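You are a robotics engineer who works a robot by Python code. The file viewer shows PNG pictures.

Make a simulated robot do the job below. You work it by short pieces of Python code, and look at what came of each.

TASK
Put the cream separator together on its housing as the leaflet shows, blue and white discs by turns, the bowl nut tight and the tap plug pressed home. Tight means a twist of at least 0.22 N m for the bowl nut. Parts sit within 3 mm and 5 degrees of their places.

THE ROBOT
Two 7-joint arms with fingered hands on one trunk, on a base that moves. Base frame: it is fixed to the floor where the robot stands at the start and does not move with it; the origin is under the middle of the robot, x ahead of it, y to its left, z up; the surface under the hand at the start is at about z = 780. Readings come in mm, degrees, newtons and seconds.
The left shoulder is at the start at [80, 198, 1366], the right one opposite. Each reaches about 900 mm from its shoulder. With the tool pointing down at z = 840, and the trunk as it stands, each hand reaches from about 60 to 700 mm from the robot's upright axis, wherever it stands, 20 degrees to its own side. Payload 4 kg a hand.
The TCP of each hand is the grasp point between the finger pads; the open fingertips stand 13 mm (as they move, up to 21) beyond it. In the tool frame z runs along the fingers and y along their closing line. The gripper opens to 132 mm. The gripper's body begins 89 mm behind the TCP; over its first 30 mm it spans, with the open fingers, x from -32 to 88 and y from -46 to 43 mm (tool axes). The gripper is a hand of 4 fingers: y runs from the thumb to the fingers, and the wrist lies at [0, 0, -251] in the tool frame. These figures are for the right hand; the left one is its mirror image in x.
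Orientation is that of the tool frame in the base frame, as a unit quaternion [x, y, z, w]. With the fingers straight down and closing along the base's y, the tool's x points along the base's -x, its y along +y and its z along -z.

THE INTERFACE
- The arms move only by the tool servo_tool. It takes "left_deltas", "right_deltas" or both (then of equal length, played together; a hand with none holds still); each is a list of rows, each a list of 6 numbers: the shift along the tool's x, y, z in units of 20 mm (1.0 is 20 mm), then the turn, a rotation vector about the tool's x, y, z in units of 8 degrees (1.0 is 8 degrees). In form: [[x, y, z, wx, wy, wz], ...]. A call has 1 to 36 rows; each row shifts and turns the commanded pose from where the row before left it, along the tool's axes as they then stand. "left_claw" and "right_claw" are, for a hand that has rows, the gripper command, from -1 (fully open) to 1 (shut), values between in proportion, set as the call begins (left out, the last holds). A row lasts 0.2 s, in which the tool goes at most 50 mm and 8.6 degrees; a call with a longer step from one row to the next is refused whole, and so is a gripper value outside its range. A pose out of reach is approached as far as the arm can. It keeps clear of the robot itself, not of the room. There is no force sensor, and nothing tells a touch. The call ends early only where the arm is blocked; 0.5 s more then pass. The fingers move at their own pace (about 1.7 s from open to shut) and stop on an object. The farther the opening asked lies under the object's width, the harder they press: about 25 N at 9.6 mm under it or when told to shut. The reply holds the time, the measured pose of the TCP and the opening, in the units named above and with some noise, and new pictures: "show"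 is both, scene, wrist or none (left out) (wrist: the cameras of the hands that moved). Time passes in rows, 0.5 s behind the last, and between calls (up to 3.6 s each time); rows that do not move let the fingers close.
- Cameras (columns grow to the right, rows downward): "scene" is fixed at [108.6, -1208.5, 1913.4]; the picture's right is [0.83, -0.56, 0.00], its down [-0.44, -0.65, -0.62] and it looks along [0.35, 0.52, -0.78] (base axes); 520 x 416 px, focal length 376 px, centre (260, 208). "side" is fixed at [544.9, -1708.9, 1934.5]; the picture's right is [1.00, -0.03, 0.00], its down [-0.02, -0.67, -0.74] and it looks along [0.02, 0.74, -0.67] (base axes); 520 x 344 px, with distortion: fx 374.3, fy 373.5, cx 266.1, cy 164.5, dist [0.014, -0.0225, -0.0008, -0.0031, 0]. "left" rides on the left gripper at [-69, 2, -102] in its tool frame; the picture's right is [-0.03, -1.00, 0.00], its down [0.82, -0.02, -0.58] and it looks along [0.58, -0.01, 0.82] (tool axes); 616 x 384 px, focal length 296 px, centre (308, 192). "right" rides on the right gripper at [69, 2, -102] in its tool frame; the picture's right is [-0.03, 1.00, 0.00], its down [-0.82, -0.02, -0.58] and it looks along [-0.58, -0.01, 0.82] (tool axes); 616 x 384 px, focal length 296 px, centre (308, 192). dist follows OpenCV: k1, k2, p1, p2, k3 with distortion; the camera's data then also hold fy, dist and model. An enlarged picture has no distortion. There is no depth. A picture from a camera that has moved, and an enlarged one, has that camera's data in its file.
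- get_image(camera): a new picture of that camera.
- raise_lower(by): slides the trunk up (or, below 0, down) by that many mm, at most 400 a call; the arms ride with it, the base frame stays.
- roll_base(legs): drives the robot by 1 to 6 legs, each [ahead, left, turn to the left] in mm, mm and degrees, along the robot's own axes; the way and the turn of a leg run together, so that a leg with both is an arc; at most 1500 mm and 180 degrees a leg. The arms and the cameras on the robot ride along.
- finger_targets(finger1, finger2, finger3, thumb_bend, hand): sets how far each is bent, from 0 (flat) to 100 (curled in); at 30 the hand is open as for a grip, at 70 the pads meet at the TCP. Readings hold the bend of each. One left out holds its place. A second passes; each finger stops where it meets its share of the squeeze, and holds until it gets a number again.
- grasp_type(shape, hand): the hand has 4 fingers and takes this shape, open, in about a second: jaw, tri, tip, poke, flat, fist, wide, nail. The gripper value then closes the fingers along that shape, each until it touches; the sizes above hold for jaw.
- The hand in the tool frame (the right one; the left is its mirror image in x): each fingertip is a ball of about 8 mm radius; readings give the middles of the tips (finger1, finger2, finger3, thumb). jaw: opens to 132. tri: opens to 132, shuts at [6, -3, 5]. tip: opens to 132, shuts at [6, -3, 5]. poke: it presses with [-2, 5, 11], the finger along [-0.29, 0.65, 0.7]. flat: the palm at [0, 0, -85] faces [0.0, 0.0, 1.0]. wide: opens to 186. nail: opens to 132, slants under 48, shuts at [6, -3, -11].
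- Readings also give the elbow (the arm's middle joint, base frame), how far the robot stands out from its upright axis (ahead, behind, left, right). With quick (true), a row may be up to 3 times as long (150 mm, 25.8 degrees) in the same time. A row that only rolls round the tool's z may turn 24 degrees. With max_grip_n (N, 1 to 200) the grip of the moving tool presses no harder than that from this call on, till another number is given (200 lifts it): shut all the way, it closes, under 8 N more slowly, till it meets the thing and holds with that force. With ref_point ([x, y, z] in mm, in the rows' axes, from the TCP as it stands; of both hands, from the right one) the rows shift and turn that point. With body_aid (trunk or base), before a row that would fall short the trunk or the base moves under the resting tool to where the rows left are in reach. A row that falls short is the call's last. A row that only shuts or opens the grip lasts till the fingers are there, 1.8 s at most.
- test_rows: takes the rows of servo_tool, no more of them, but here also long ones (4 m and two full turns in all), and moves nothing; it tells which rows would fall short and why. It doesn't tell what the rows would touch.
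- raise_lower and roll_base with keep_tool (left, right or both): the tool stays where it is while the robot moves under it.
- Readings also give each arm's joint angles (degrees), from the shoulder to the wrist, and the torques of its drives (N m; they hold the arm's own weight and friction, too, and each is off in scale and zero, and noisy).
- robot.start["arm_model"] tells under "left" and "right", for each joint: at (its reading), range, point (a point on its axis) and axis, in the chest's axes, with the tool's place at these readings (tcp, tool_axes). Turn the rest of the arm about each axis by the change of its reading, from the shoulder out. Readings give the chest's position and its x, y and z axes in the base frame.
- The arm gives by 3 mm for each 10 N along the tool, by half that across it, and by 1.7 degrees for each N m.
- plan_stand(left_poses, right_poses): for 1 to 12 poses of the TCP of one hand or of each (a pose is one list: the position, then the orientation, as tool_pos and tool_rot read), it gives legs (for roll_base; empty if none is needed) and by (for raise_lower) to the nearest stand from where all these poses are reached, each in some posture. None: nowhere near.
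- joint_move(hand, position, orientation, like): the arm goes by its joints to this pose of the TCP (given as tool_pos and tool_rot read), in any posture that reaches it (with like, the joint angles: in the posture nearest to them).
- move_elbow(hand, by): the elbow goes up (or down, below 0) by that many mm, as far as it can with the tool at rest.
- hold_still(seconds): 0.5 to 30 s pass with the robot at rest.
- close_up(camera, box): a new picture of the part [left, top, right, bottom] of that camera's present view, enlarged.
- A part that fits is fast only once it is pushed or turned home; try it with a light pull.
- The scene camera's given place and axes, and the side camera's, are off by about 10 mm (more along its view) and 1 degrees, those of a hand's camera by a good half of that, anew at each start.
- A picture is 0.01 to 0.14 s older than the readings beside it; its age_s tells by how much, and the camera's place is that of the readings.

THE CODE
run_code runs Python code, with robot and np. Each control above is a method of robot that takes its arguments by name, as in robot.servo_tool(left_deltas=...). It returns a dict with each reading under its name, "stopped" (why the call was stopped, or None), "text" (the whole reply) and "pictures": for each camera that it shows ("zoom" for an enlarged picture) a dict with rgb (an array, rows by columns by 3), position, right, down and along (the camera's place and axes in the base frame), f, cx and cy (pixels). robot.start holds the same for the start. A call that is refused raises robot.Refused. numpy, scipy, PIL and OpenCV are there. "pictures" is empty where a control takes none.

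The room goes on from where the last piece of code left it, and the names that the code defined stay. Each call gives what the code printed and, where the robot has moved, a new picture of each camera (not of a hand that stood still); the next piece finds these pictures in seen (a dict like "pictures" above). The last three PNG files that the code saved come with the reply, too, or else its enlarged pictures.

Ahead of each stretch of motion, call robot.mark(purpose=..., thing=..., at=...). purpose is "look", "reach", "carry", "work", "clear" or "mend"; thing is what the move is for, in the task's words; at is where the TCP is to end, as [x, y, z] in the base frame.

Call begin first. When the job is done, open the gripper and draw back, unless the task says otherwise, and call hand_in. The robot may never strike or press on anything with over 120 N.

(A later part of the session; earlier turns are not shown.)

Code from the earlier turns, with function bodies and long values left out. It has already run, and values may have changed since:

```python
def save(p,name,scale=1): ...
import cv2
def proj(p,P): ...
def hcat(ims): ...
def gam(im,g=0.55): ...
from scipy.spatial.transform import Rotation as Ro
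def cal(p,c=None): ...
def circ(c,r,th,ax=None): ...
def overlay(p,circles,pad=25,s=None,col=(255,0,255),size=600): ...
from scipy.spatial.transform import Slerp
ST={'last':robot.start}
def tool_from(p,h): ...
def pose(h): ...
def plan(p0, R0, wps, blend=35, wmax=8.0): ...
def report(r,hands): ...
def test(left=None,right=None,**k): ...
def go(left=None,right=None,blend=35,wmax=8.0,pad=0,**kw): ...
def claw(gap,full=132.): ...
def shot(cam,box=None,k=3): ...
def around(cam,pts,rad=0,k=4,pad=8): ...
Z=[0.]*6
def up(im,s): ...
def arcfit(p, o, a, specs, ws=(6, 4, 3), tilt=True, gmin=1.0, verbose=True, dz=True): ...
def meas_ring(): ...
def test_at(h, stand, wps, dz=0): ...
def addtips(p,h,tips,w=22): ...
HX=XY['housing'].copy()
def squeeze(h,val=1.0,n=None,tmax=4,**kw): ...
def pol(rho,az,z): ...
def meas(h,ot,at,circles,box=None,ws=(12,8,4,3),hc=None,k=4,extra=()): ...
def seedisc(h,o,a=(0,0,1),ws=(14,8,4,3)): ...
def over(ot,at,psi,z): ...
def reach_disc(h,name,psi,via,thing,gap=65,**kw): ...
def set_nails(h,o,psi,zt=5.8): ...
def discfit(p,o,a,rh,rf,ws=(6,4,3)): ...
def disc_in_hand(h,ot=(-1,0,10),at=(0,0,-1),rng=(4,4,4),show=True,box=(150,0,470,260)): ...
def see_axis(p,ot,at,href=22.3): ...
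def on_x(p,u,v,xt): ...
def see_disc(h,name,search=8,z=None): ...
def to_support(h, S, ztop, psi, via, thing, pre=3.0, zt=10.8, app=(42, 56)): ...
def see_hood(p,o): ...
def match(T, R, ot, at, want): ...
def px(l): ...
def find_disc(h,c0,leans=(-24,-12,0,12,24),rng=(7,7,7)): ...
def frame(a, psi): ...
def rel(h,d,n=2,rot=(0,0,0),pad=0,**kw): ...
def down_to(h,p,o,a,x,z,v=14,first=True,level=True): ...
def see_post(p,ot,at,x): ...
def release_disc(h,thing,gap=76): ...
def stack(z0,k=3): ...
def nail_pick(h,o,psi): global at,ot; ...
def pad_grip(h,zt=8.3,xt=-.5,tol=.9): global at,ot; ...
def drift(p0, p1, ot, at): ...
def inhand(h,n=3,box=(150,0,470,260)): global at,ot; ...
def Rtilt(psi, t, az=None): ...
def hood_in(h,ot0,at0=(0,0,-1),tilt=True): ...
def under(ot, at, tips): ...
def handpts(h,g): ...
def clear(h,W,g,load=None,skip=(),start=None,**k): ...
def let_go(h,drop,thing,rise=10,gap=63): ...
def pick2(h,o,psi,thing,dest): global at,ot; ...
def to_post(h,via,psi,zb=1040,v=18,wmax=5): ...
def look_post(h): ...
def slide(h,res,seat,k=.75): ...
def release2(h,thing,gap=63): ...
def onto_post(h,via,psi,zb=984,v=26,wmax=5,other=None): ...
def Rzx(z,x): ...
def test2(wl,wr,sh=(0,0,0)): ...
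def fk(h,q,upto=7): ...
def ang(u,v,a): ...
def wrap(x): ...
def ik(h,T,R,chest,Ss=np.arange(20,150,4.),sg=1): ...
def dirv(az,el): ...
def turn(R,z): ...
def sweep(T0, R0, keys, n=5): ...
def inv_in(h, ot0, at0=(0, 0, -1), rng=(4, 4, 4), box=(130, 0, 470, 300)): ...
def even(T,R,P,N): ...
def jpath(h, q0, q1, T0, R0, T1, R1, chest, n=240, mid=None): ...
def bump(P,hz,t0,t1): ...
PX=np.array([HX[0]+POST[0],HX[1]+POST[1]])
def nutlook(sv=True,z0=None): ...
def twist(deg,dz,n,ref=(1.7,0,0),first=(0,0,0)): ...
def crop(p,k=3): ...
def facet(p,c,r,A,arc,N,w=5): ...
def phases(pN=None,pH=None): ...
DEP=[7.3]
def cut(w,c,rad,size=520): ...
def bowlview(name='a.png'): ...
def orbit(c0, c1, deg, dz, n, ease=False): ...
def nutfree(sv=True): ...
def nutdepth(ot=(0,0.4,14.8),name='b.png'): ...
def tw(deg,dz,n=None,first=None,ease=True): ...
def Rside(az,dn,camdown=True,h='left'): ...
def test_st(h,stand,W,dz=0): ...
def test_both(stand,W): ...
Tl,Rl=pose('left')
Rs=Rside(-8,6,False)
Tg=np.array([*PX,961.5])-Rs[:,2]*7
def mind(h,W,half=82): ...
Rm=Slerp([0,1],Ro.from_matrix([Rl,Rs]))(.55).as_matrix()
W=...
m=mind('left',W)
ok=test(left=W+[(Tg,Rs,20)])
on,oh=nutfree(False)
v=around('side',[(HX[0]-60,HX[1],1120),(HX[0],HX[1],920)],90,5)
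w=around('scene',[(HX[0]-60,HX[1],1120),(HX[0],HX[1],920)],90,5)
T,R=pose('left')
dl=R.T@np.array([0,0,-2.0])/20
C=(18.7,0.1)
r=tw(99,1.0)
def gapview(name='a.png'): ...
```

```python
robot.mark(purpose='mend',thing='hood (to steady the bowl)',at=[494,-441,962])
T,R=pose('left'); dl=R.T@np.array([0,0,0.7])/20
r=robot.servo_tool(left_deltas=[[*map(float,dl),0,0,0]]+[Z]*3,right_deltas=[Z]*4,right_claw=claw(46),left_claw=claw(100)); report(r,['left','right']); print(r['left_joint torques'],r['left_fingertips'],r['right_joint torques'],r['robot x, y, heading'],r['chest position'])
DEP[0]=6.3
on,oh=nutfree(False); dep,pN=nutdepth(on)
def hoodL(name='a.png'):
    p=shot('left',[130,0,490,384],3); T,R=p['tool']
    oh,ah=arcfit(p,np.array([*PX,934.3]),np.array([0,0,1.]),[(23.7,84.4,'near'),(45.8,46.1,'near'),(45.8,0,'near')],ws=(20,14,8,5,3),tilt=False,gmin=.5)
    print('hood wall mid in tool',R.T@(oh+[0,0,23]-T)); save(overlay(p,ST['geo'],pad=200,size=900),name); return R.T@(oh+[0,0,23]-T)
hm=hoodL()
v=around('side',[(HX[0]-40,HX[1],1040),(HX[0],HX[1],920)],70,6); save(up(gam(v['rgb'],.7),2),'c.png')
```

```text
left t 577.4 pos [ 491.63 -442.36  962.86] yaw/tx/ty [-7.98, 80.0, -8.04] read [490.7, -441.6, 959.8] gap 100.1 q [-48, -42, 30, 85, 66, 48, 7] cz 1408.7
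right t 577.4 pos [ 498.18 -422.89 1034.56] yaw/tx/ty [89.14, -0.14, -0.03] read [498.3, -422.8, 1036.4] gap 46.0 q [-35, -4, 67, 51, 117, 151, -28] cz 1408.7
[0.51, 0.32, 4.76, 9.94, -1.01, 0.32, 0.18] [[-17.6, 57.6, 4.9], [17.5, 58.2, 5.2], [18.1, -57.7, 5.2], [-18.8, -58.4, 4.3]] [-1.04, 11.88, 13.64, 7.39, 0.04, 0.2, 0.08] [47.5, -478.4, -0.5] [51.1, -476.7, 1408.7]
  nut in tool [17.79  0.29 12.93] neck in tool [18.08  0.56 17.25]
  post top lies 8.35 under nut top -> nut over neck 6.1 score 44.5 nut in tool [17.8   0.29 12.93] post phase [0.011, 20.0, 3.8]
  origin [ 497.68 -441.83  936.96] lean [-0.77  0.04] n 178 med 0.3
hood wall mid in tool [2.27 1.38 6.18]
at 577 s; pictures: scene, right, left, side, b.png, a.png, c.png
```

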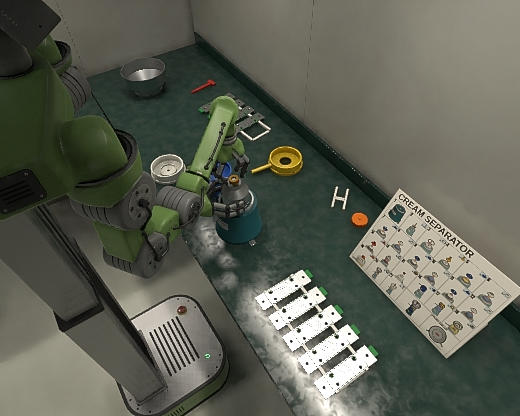

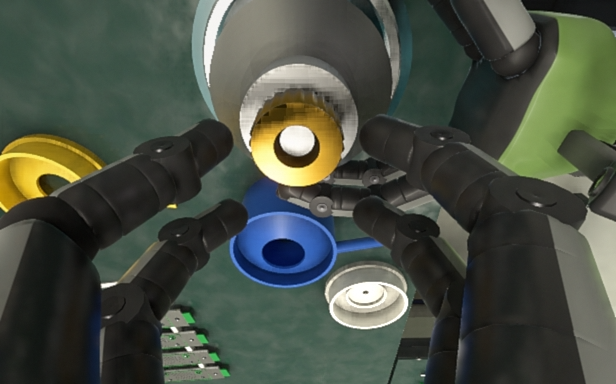

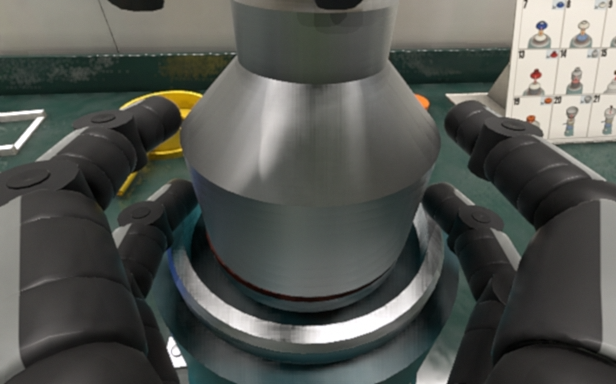

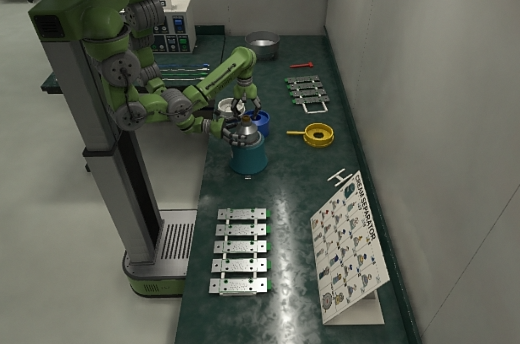

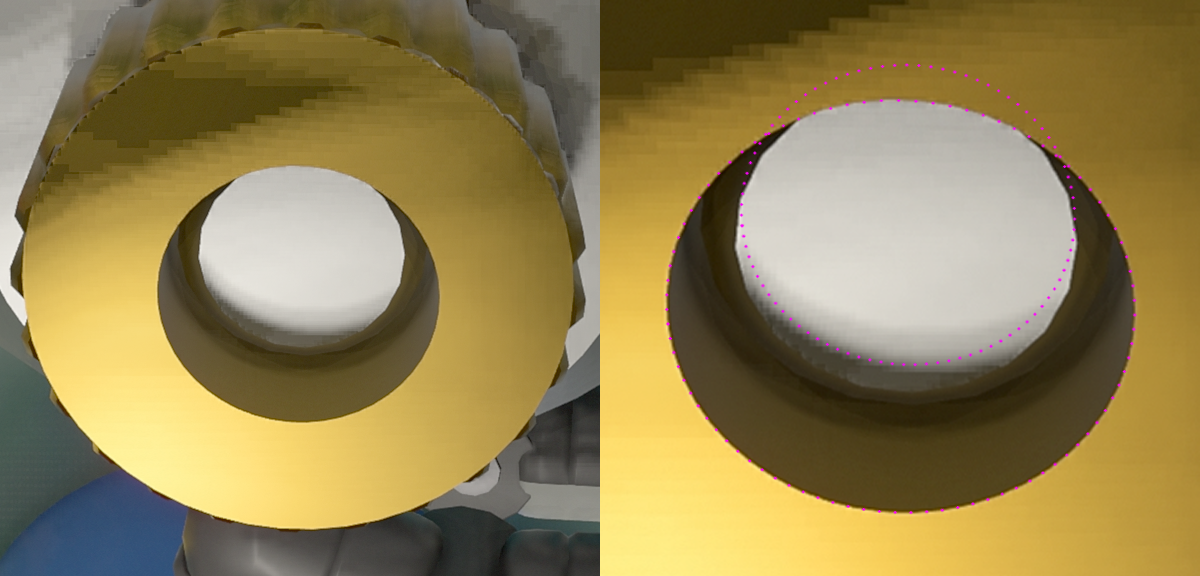

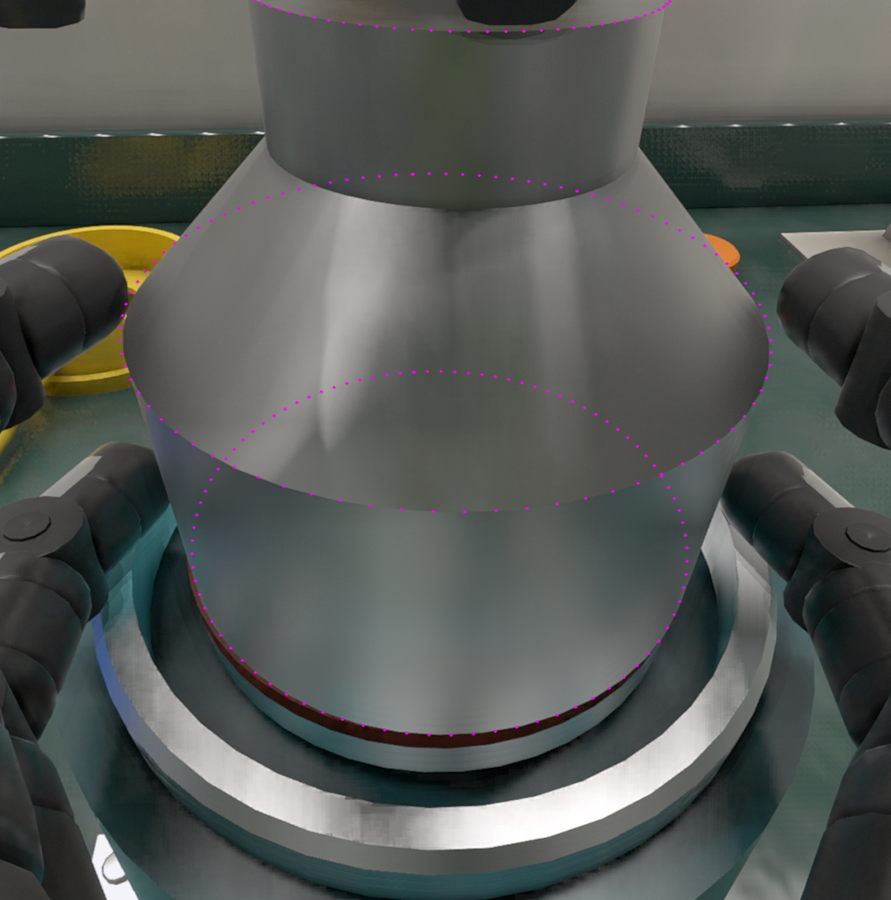

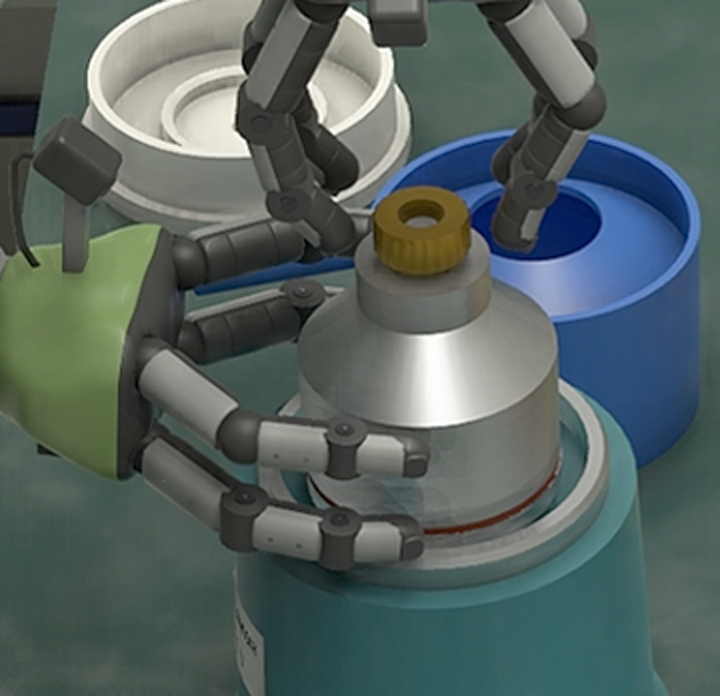

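```python
r=robot.servo_tool(left_deltas=[[0.02,0.07,0.11,0,0,0],Z]); 
r=robot.servo_tool(left_deltas=[Z]*5,left_claw=claw(72)); report(r,['left']); print(r['left_joint torques'],r['left_fingertips'])
T,R=pose('left'); r=rel('left',R.T@np.array([0,0,-3.0]),n=2,pad=1); report(r,['left','right']); print(r['left_joint torques'],r['left_fingertips'])
def nutdepth(ot=(0,0.4,14.8),name='b.png'):
    b_=robot.get_image(camera='right')['pictures']['right']; b_['cam']='right'; T,R=tool_from(b_,'right'); u,v=proj(cal(b_),(T+R@np.array(ot,float)+[0,0,14.35])[None])[0]
    p=shot('right',[u-50,v-50,u+50,v+46],6); T,R=p['tool']
    o,a=arcfit(p,T+R@np.array(ot,float),np.array([0,0,1.]),[(8.3,14.35,'all'),(16.15,14.35,'all')],ws=(30,14,8,4),tilt=False,dz=False,verbose=False,gmin=.4)
    o,a=arcfit(p,o,a,[(8.3,14.35,'all')],ws=(8,4),tilt=False,dz=False,verbose=False,gmin=.3); g=ST['geo']
    q=cal(p); best=[]
    im=cv2.GaussianBlur(p['rgb'].astype(np.float32),(0,0),1.0)
    A=np.eye(3); d=(q['position']-o); a0=np.arctan2(d[1],d[0]); th=a0+np.pi+np.linspace(-1.1,1.1,60)
    for dep in np.arange(0,9,.05):
        c=o+a*(14.35-dep); u1=proj(q,circ(c,6.15,th,A)); u2=proj(q,circ(c,6.45,th,A))
        s=lambda u: cv2.remap(im,(u[:,0]-.5).astype(np.float32)[None],(u[:,1]-.5).astype(np.float32)[None],cv2.INTER_LINEAR)[0]
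        best.append((float(np.percentile((s(u1)-s(u2))[:,2],30)),dep))
    dep=max(best)[1]; DEP[0]=dep
    try: f=facet(p,o+[0,0,14.35-dep],6.3,A,(np.degrees(a0)+95,np.degrees(a0)+265),[20],8)
    except Exception as e: f=None
    print('  post top lies',round(dep,2),'under nut top -> nut over neck',round(12.1-14.35+dep,2),'score',round(max(best)[0],1),'nut in tool',R.T@(o-T),'post phase',f and [float(x) for x in f[0][0]])
    save(np.hstack([gam(p['rgb'],.6),cv2.resize(overlay(p,g+[(*(o+a*(14.35-dep)),6.3,A)],pad=40),p['rgb'].shape[1::-1])]),name); return dep,p
DEP[0]=6.2; on,oh=nutfree(False); dep,pN=nutdepth(on); hm=hoodL()
```

```text
left t 579.8 pos [ 494.68 -442.37  960.38] yaw/tx/ty [-7.05, 79.97, -7.99] read [492.8, -440.9, 960.2] gap 82.5 q [-48, -41, 29, 85, 66, 48, 7] cz 1409.7
[-0.65, 1.02, 5.57, 9.63, -0.9, -0.38, 0.2] [[-18.0, 49.5, 4.3], [18.2, 48.8, 5.1], [18.4, -50.2, 5.0], [-19.0, -49.2, 5.6]]
left t 580.6 pos [ 494.18 -440.73  960.93] yaw/tx/ty [-6.82, 80.23, -7.87] read [492.9, -440.8, 959.8] gap 81.4 q [-48, -41, 29, 85, 66, 48, 8] cz 1409.8
right t 580.6 pos [ 497.43 -422.3  1036.89] yaw/tx/ty [89.21, -0.12, 0.08] read [498.0, -422.1, 1036.8] gap 46.0 q [-35, -4, 67, 51, 117, 151, -28] cz 1409.8
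[-2.31, -0.61, 3.72, 6.53, -0.09, -0.85, 0.27] [[-17.8, 48.4, 5.3], [18.2, 48.8, 5.1], [19.0, -48.1, 4.3], [-19.0, -47.5, 5.3]]
  nut in tool [18.77 -0.3  13.24] neck in tool [19.11 -0.09 17.54]
  post top lies 8.0 under nut top -> nut over neck 5.75 score 28.9 nut in tool [18.78 -0.3  13.24] post phase [0.043, 20.0, 4.3]
  origin [ 497.96 -442.17  935.98] lean [-0.64  0.15] n 177 med 0.33
hood wall mid in tool [ 1.54 -0.9   4.12]
at 581 s; pictures: scene, left, side, b.png, a.png
```

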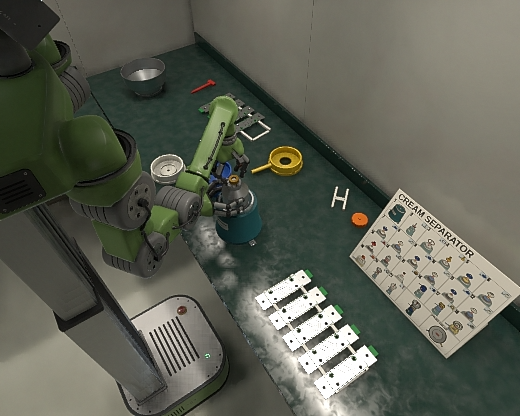

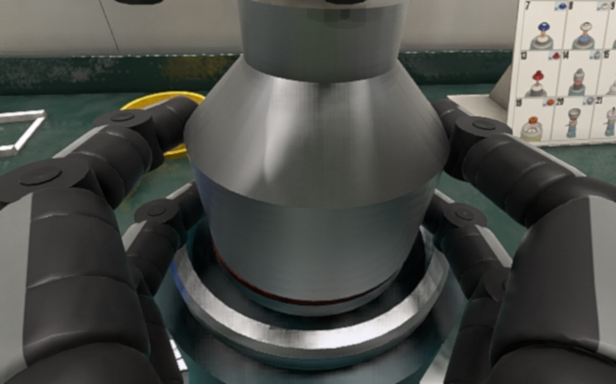

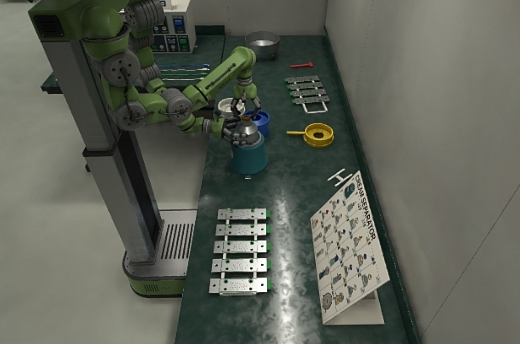

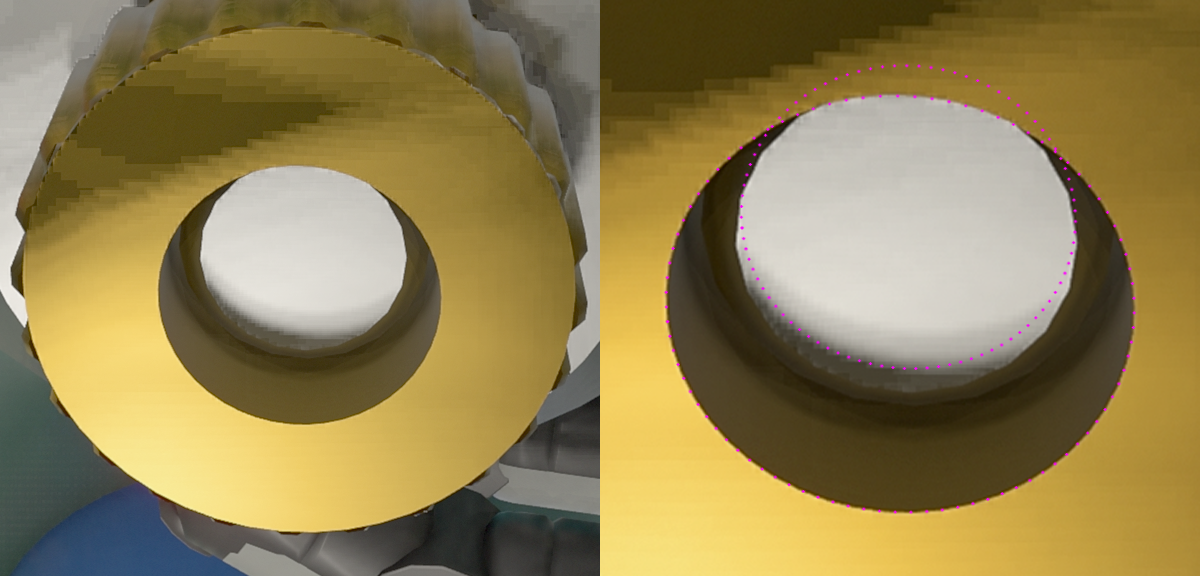

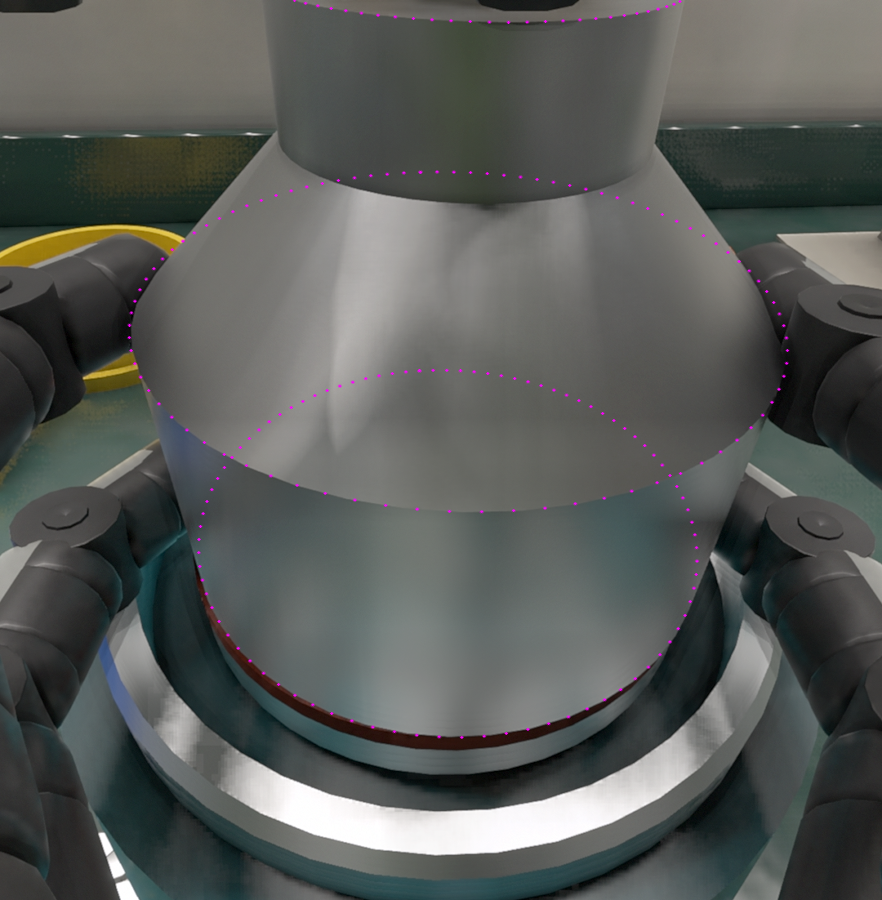

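```python
robot.mark(purpose='work',thing='bowl nut',at=[497.5,-441.1,1034])
r=robot.servo_tool(right_deltas=[Z]*7,right_claw=1.0); print(r['right_fingertips'],r['left_finger_gap'],r['left_tool_pos'],r['right_tool_pos'])
C=(18.7,-0.2)
r=tw(200,1.2); print(r['left_finger_gap'],r['left_tool_pos'],r['left_joint torques'])
dep,pN=nutdepth((18.7,-0.2,13.2))
v=around('side',[(HX[0]-40,HX[1],1040),(HX[0],HX[1],920)],70,6); save(up(gam(v['rgb'],.7),2),'c.png')
```

```text
[[18.4, 20.8, 5.3], [-17.8, 2.9, 4.4], [-18.3, -5.5, 3.9], [17.0, -20.3, 4.1]] 80.5 [492.9, -440.8, 959.8] [498.1, -422.3, 1036.5]
right t 589.4 pos [ 490.41 -458.14 1035.31] yaw/tx/ty [-110.94, -0.09, -0.06] read [491.2, -457.7, 1037.9] gap 16.1 q [-31, -9, 64, 61, 110, 159, 162] cz 1415.1
  torques [-0.51, 10.75, 12.96, 6.95, 0.28, 0.49, -0.01] tips [[17.7, 18.3, 3.7], [-18.4, 5.4, 5.8], [-17.6, -0.4, 0.9], [17.6, -18.5, 3.2]] [10.0, -350.0]
77.6 [491.9, -440.1, 957.7] [-0.67, -0.16, 3.5, 8.63, -0.56, 0.25, 0.27]
  post top lies 5.3 under nut top -> nut over neck 3.05 score 46.6 nut in tool [18.14 -0.1  14.67] post phase [0.029, 20.0, 11.0]
at 589 s; pictures: scene, right, left, side, b.png, c.png
```

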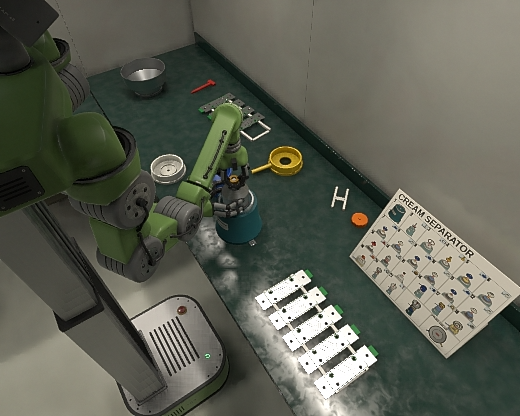

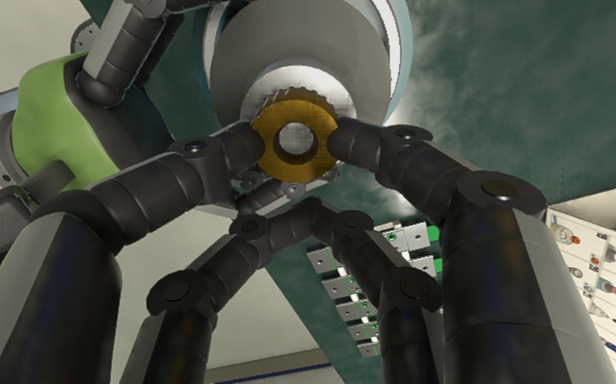

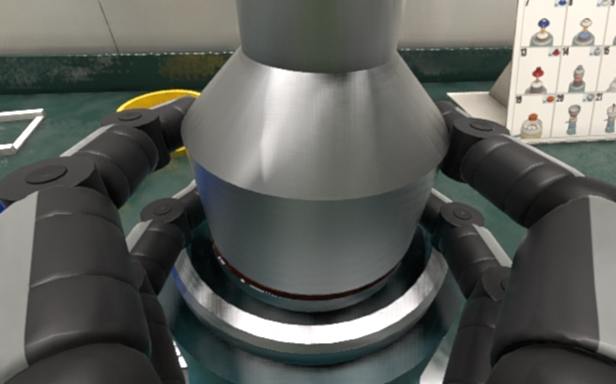

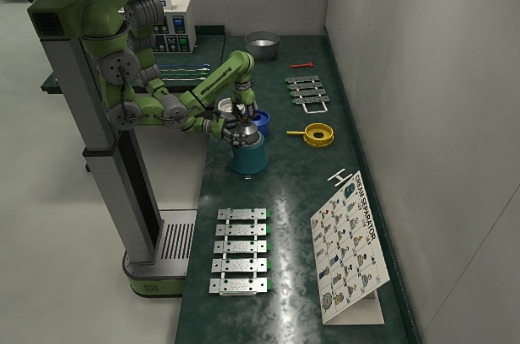

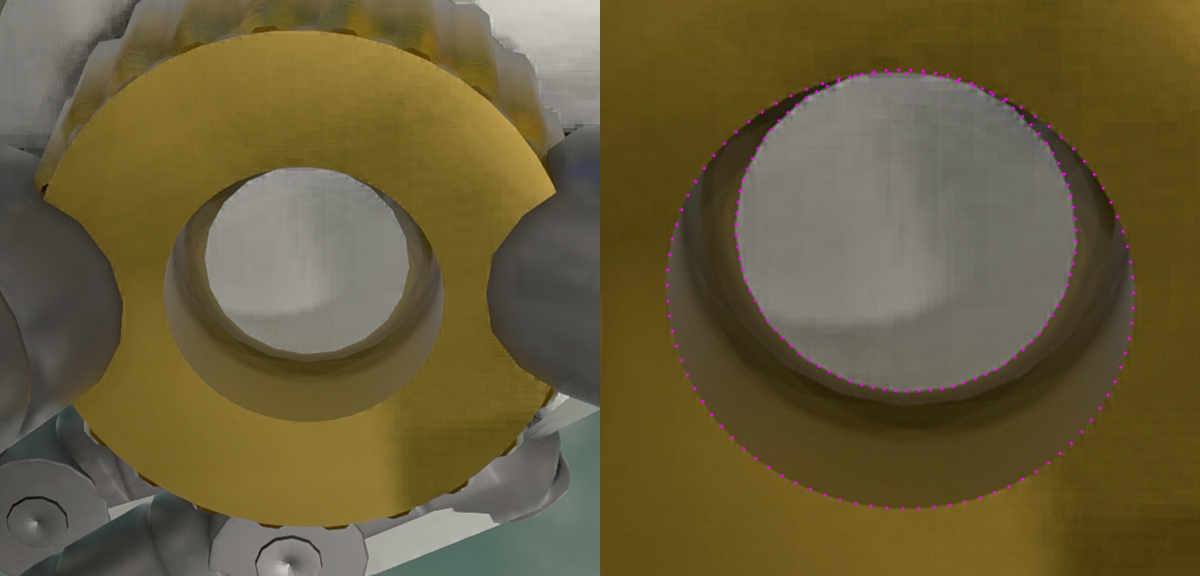

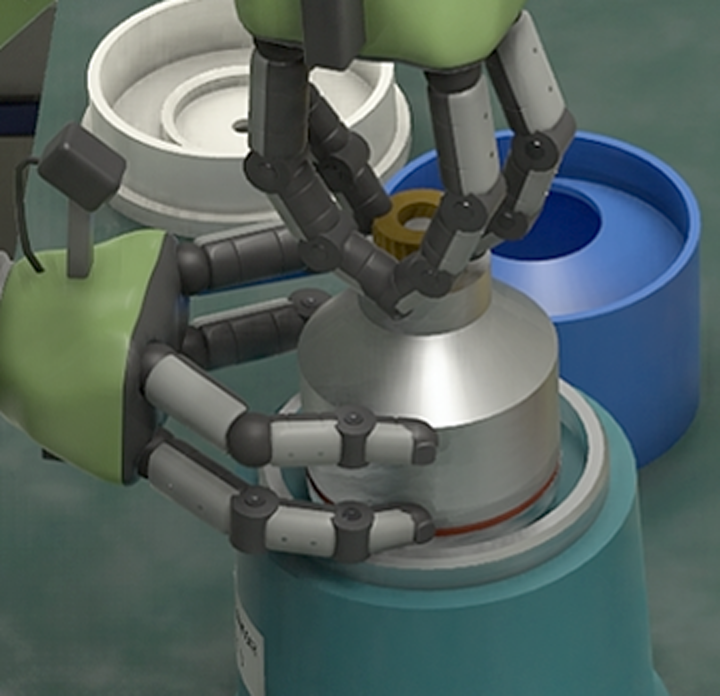

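```python
def rewind(deg,dz,c0,c1=(18.6,0.0),gap=46):
    robot.mark(purpose='reach',thing='bowl nut',at=[497.5,-441.1,1034])
    mid=deg-64; n=int(np.ceil(mid/23.5))
    rows=[Z,Z]+orbit(c0,(0,0),-32,0,4)+orbit((0,0),(0,0),-mid,dz,n)+orbit((0,0),c1,-32,0,4)
    r=robot.servo_tool(right_deltas=[Z],right_claw=claw(gap)); 
    r=robot.servo_tool(right_deltas=rows[2:]); report(r,['right']); print('  left',r['left_finger_gap'],r['left_tool_pos'],r['left_joint torques'],'right',r['right_joint torques'],r["right joints allow a turn about the tool's z of"]); return r
r=rewind(335,2.0,C)
on,oh=nutfree(True); dep,pN=nutdepth(on)
```

```text
right t 595.4 pos [ 483.64 -453.56 1035.77] yaw/tx/ty [-136.03, 0.1, 0.17] read [483.4, -455.7, 1036.9] gap 45.8 q [-32, -19, 88, 39, 128, 138, -154] cz 1414.7
  left 77.3 [491.5, -439.9, 957.7] [0.71, 1.55, 5.46, 10.82, -1.06, 0.21, -0.01] right [-0.62, 9.97, 12.65, 7.05, 0.11, 0.16, 0.07] [340.0, -20.0]
  nut in tool [19.6  -0.57 11.92] neck in tool [19.03  0.02 15.17]
  post top lies 5.3 under nut top -> nut over neck 3.05 score 53.8 nut in tool [19.59 -0.58 11.91] post phase [0.03, 20.0, 10.5]
at 595 s; pictures: scene, right, side, a.png, b.png
```

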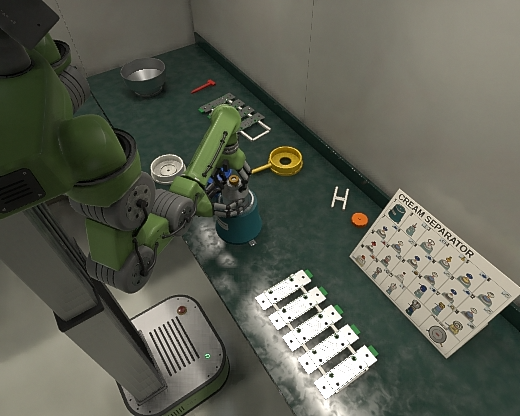

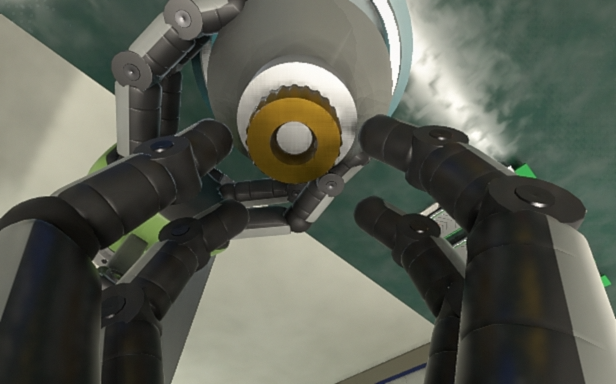

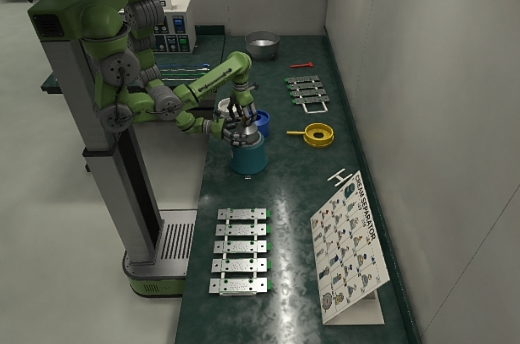

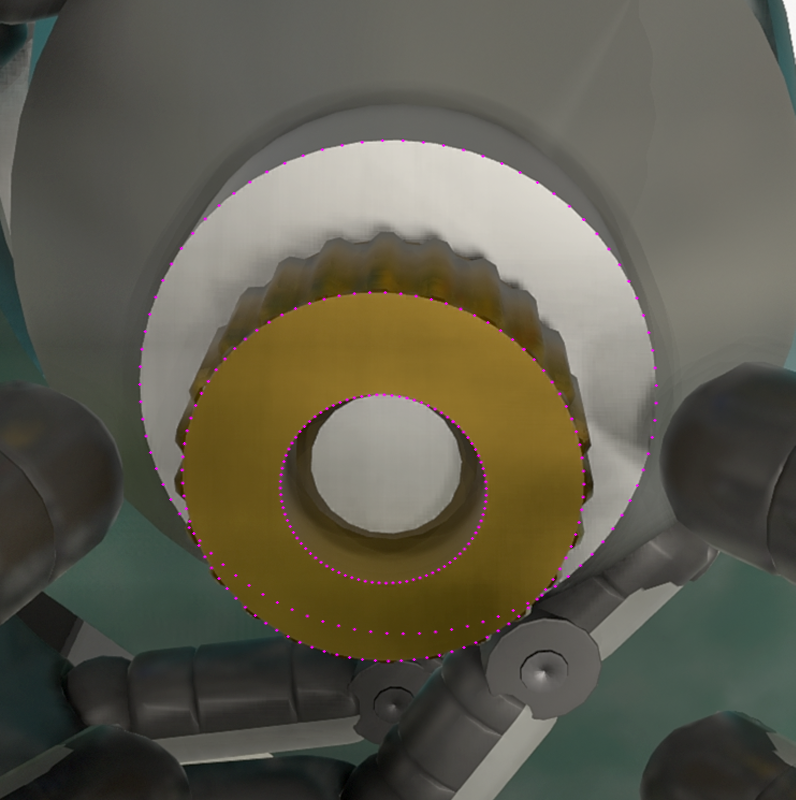

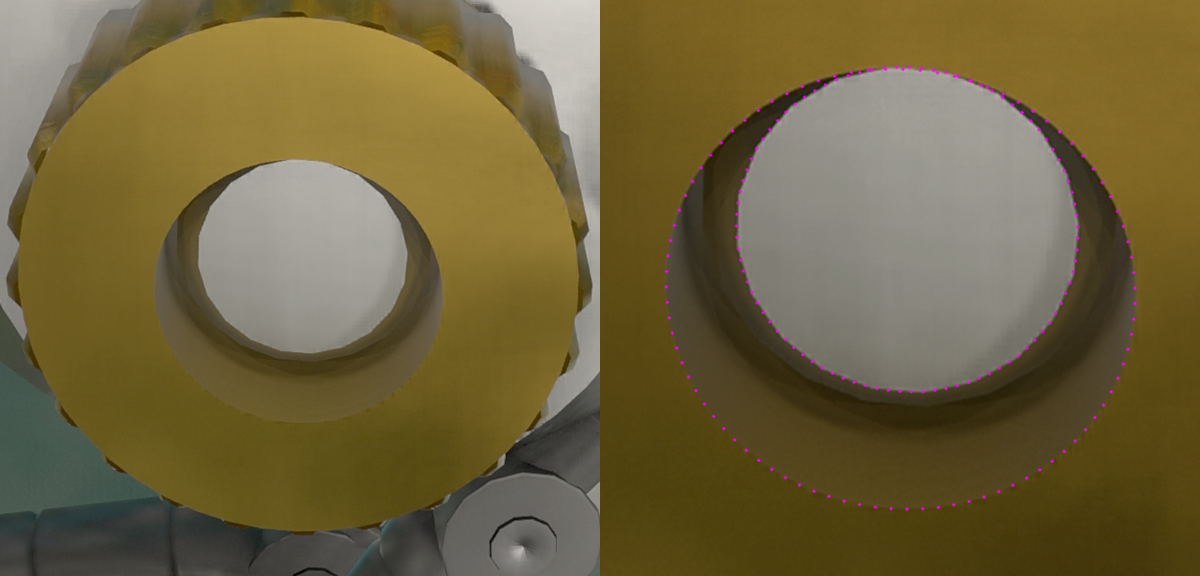

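```python
def stroke(deg,dz,first,pause=6):
    robot.mark(purpose='work',thing='bowl nut',at=[497.5,-441.1,1034])
    r=robot.servo_tool(right_deltas=[[first[0]/20,first[1]/20,first[2]/20,0,0,0]]+[Z]*pause,right_claw=1.0); print('  tips',r['right_fingertips'])
    n=int(np.ceil(deg/8.4))+1; rows=orbit(C,C,deg,dz,n,True)
    k=(n+1)//2 if n>36 else n
    for a in range(0,n,k):
        r=robot.servo_tool(right_deltas=rows[a:a+k]); report(r,['right']); print('  torques',r['right_joint torques'],'tips',r['right_fingertips'],r["right joints allow a turn about the tool's z of"])
        print('  left',r['left_finger_gap'],r['left_tool_pos'],r['left_joint torques'])
        dep,pN=nutdepth((*C,13),name='b.png' if a else 'a.png')
        if r['stopped']: break
    return r
C=(18.5,0.0)
r=stroke(330,0.6,(0.9,-0.4,-0.5))
```

```text
tips [[18.5, 21.8, 5.3], [-16.6, 5.5, 4.6], [-18.5, -5.7, 5.7], [17.7, -22.7, 4.1]]
right t 602.1 pos [ 508.38 -425.45 1034.9 ] yaw/tx/ty [54.82, -0.34, -0.05] read [508.3, -425.6, 1036.1] gap 15.7 q [-34, -1, 60, 54, 118, 150, 6] cz 1421.0
  torques [-0.57, 12.83, 13.03, 7.09, 0.0, 0.15, 0.09] tips [[18.1, 18.1, 3.6], [-17.7, 1.9, 3.9], [-18.3, -3.9, 4.4], [18.3, -17.9, 4.7]] [170.0, -190.0]
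  left 77.4 [491.6, -440.0, 957.6] [0.28, 0.36, 5.13, 10.24, -0.79, 0.27, 0.15]
  post top lies 4.5 under nut top -> nut over neck 2.25 score 116.8 nut in tool [19.05 -0.3  13.76] post phase [0.03, 20.0, 0.6]
right t 606.6 pos [ 494.29 -457.22 1044.5 ] yaw/tx/ty [-106.34, 0.69, 1.02] read [493.6, -457.0, 1045.6] gap 5.4 q [-31, -7, 60, 65, 111, 159, 157] cz 1426.2
  torques [-1.99, 2.05, 2.99, 0.25, 0.62, 0.65, 0.01] tips [[18.4, 8.0, 2.9], [-17.4, 7.3, 5.7], [-18.3, -6.4, 6.3], [18.1, -8.2, 1.4]] [20.0, -350.0]
  left 76.6 [491.6, -439.8, 956.6] [0.0, 1.79, 4.93, 10.15, -1.07, -0.1, 0.2]
  post top lies 3.1 under nut top -> nut over neck 0.85 score 0.1 nut in tool [17.32  0.88 12.98] post phase [0.009, 20.0, 12.2]
at 607 s; pictures: scene, right, side, a.png, b.png
```

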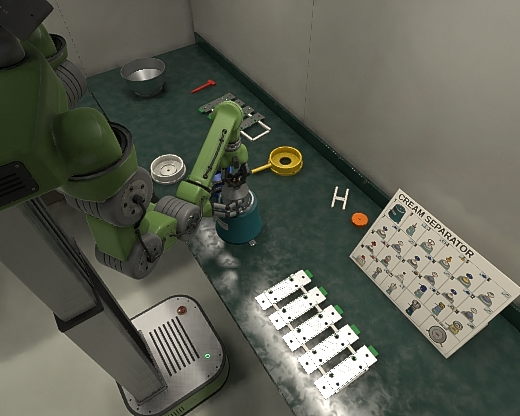

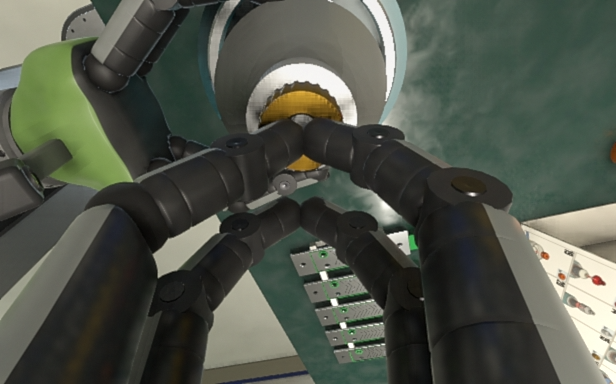

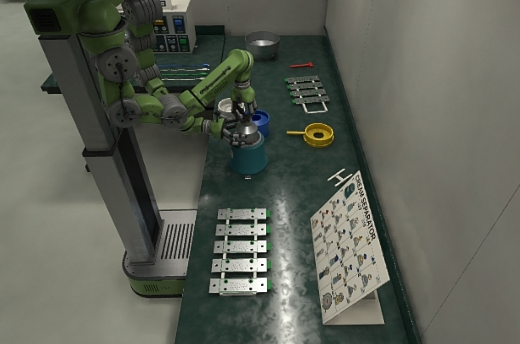

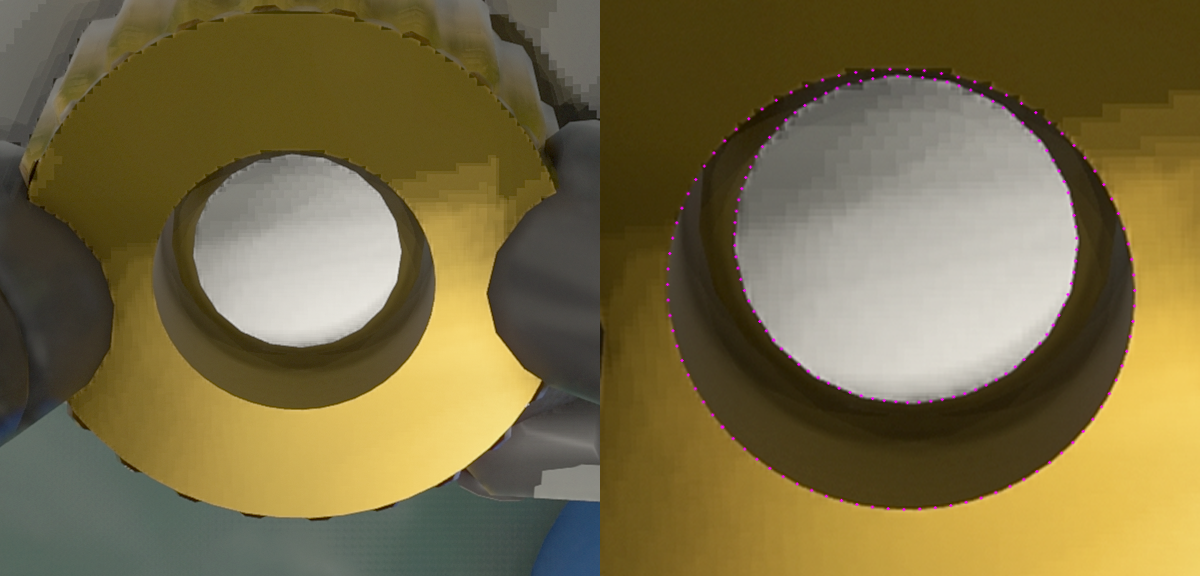

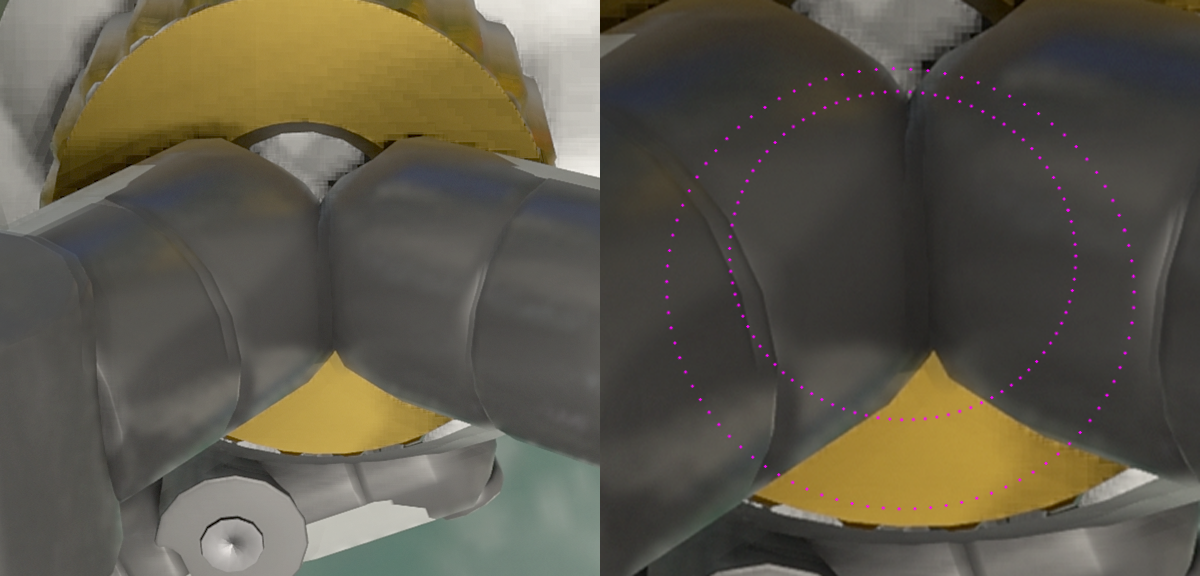

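```python
robot.mark(purpose='mend',thing='bowl nut',at=[497.5,-441.1,1034])
r=robot.servo_tool(right_deltas=[[0,0,-0.3,0,0,0],[0,0,-0.25,0,0,0],Z,Z],right_claw=claw(46)); 
DEP[0]=4
rows=orbit(C,(0,0),-32,0,4)+orbit((0,0),(0,0),-266,11,12)+orbit((0,0),(18.6,0),-32,0,4)
r=robot.servo_tool(right_deltas=rows); report(r,['right']); print('  left',r['left_finger_gap'],r['left_tool_pos'],r['left_joint torques'],r['left_fingertips'],'right',r['right_joint torques'],r["right joints allow a turn about the tool's z of"])
on,oh=nutfree(False); dep,pN=nutdepth(on); hm=hoodL()
v=around('side',[(HX[0]-40,HX[1],1040),(HX[0],HX[1],920)],70,6);w=around('scene',[(HX[0]-40,HX[1],1040),(HX[0],HX[1],920)],70,6); save(hcat([up(gam(v['rgb'],.7),2),up(gam(w['rgb'],.7),2)]),'c.png')
```

```text
right t 613.7 pos [ 484.35 -453.56 1034.69] yaw/tx/ty [-136.15, -0.06, -0.17] read [484.6, -453.4, 1034.9] gap 45.9 q [-32, -19, 87, 38, 130, 135, -152] cz 1424.8
  left 74.0 [492.6, -440.5, 957.2] [-0.78, 2.7, 4.85, 10.17, -1.03, 0.14, 0.19] [[-18.2, 47.4, 4.5], [18.2, 47.0, 2.2], [18.2, -47.8, 2.6], [-18.2, -47.2, 4.8]] right [-1.16, 10.64, 13.22, 7.67, 0.15, 0.13, 0.11] [340.0, -20.0]
  nut in tool [18.37 -0.63 13.76] neck in tool [18.23  0.02 14.32]
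  post top lies 4.0 under nut top -> nut over neck 1.75 score 46.3 nut in tool [18.45 -0.62 13.56] post phase [0.031, 20.0, 14.2]
  origin [ 497.28 -441.7   936.1 ] lean [0.37 0.46] n 155 med 0.56
hood wall mid in tool [-2.04 -0.6   4.49]
at 614 s; pictures: scene, right, side, b.png, a.png, c.png
```

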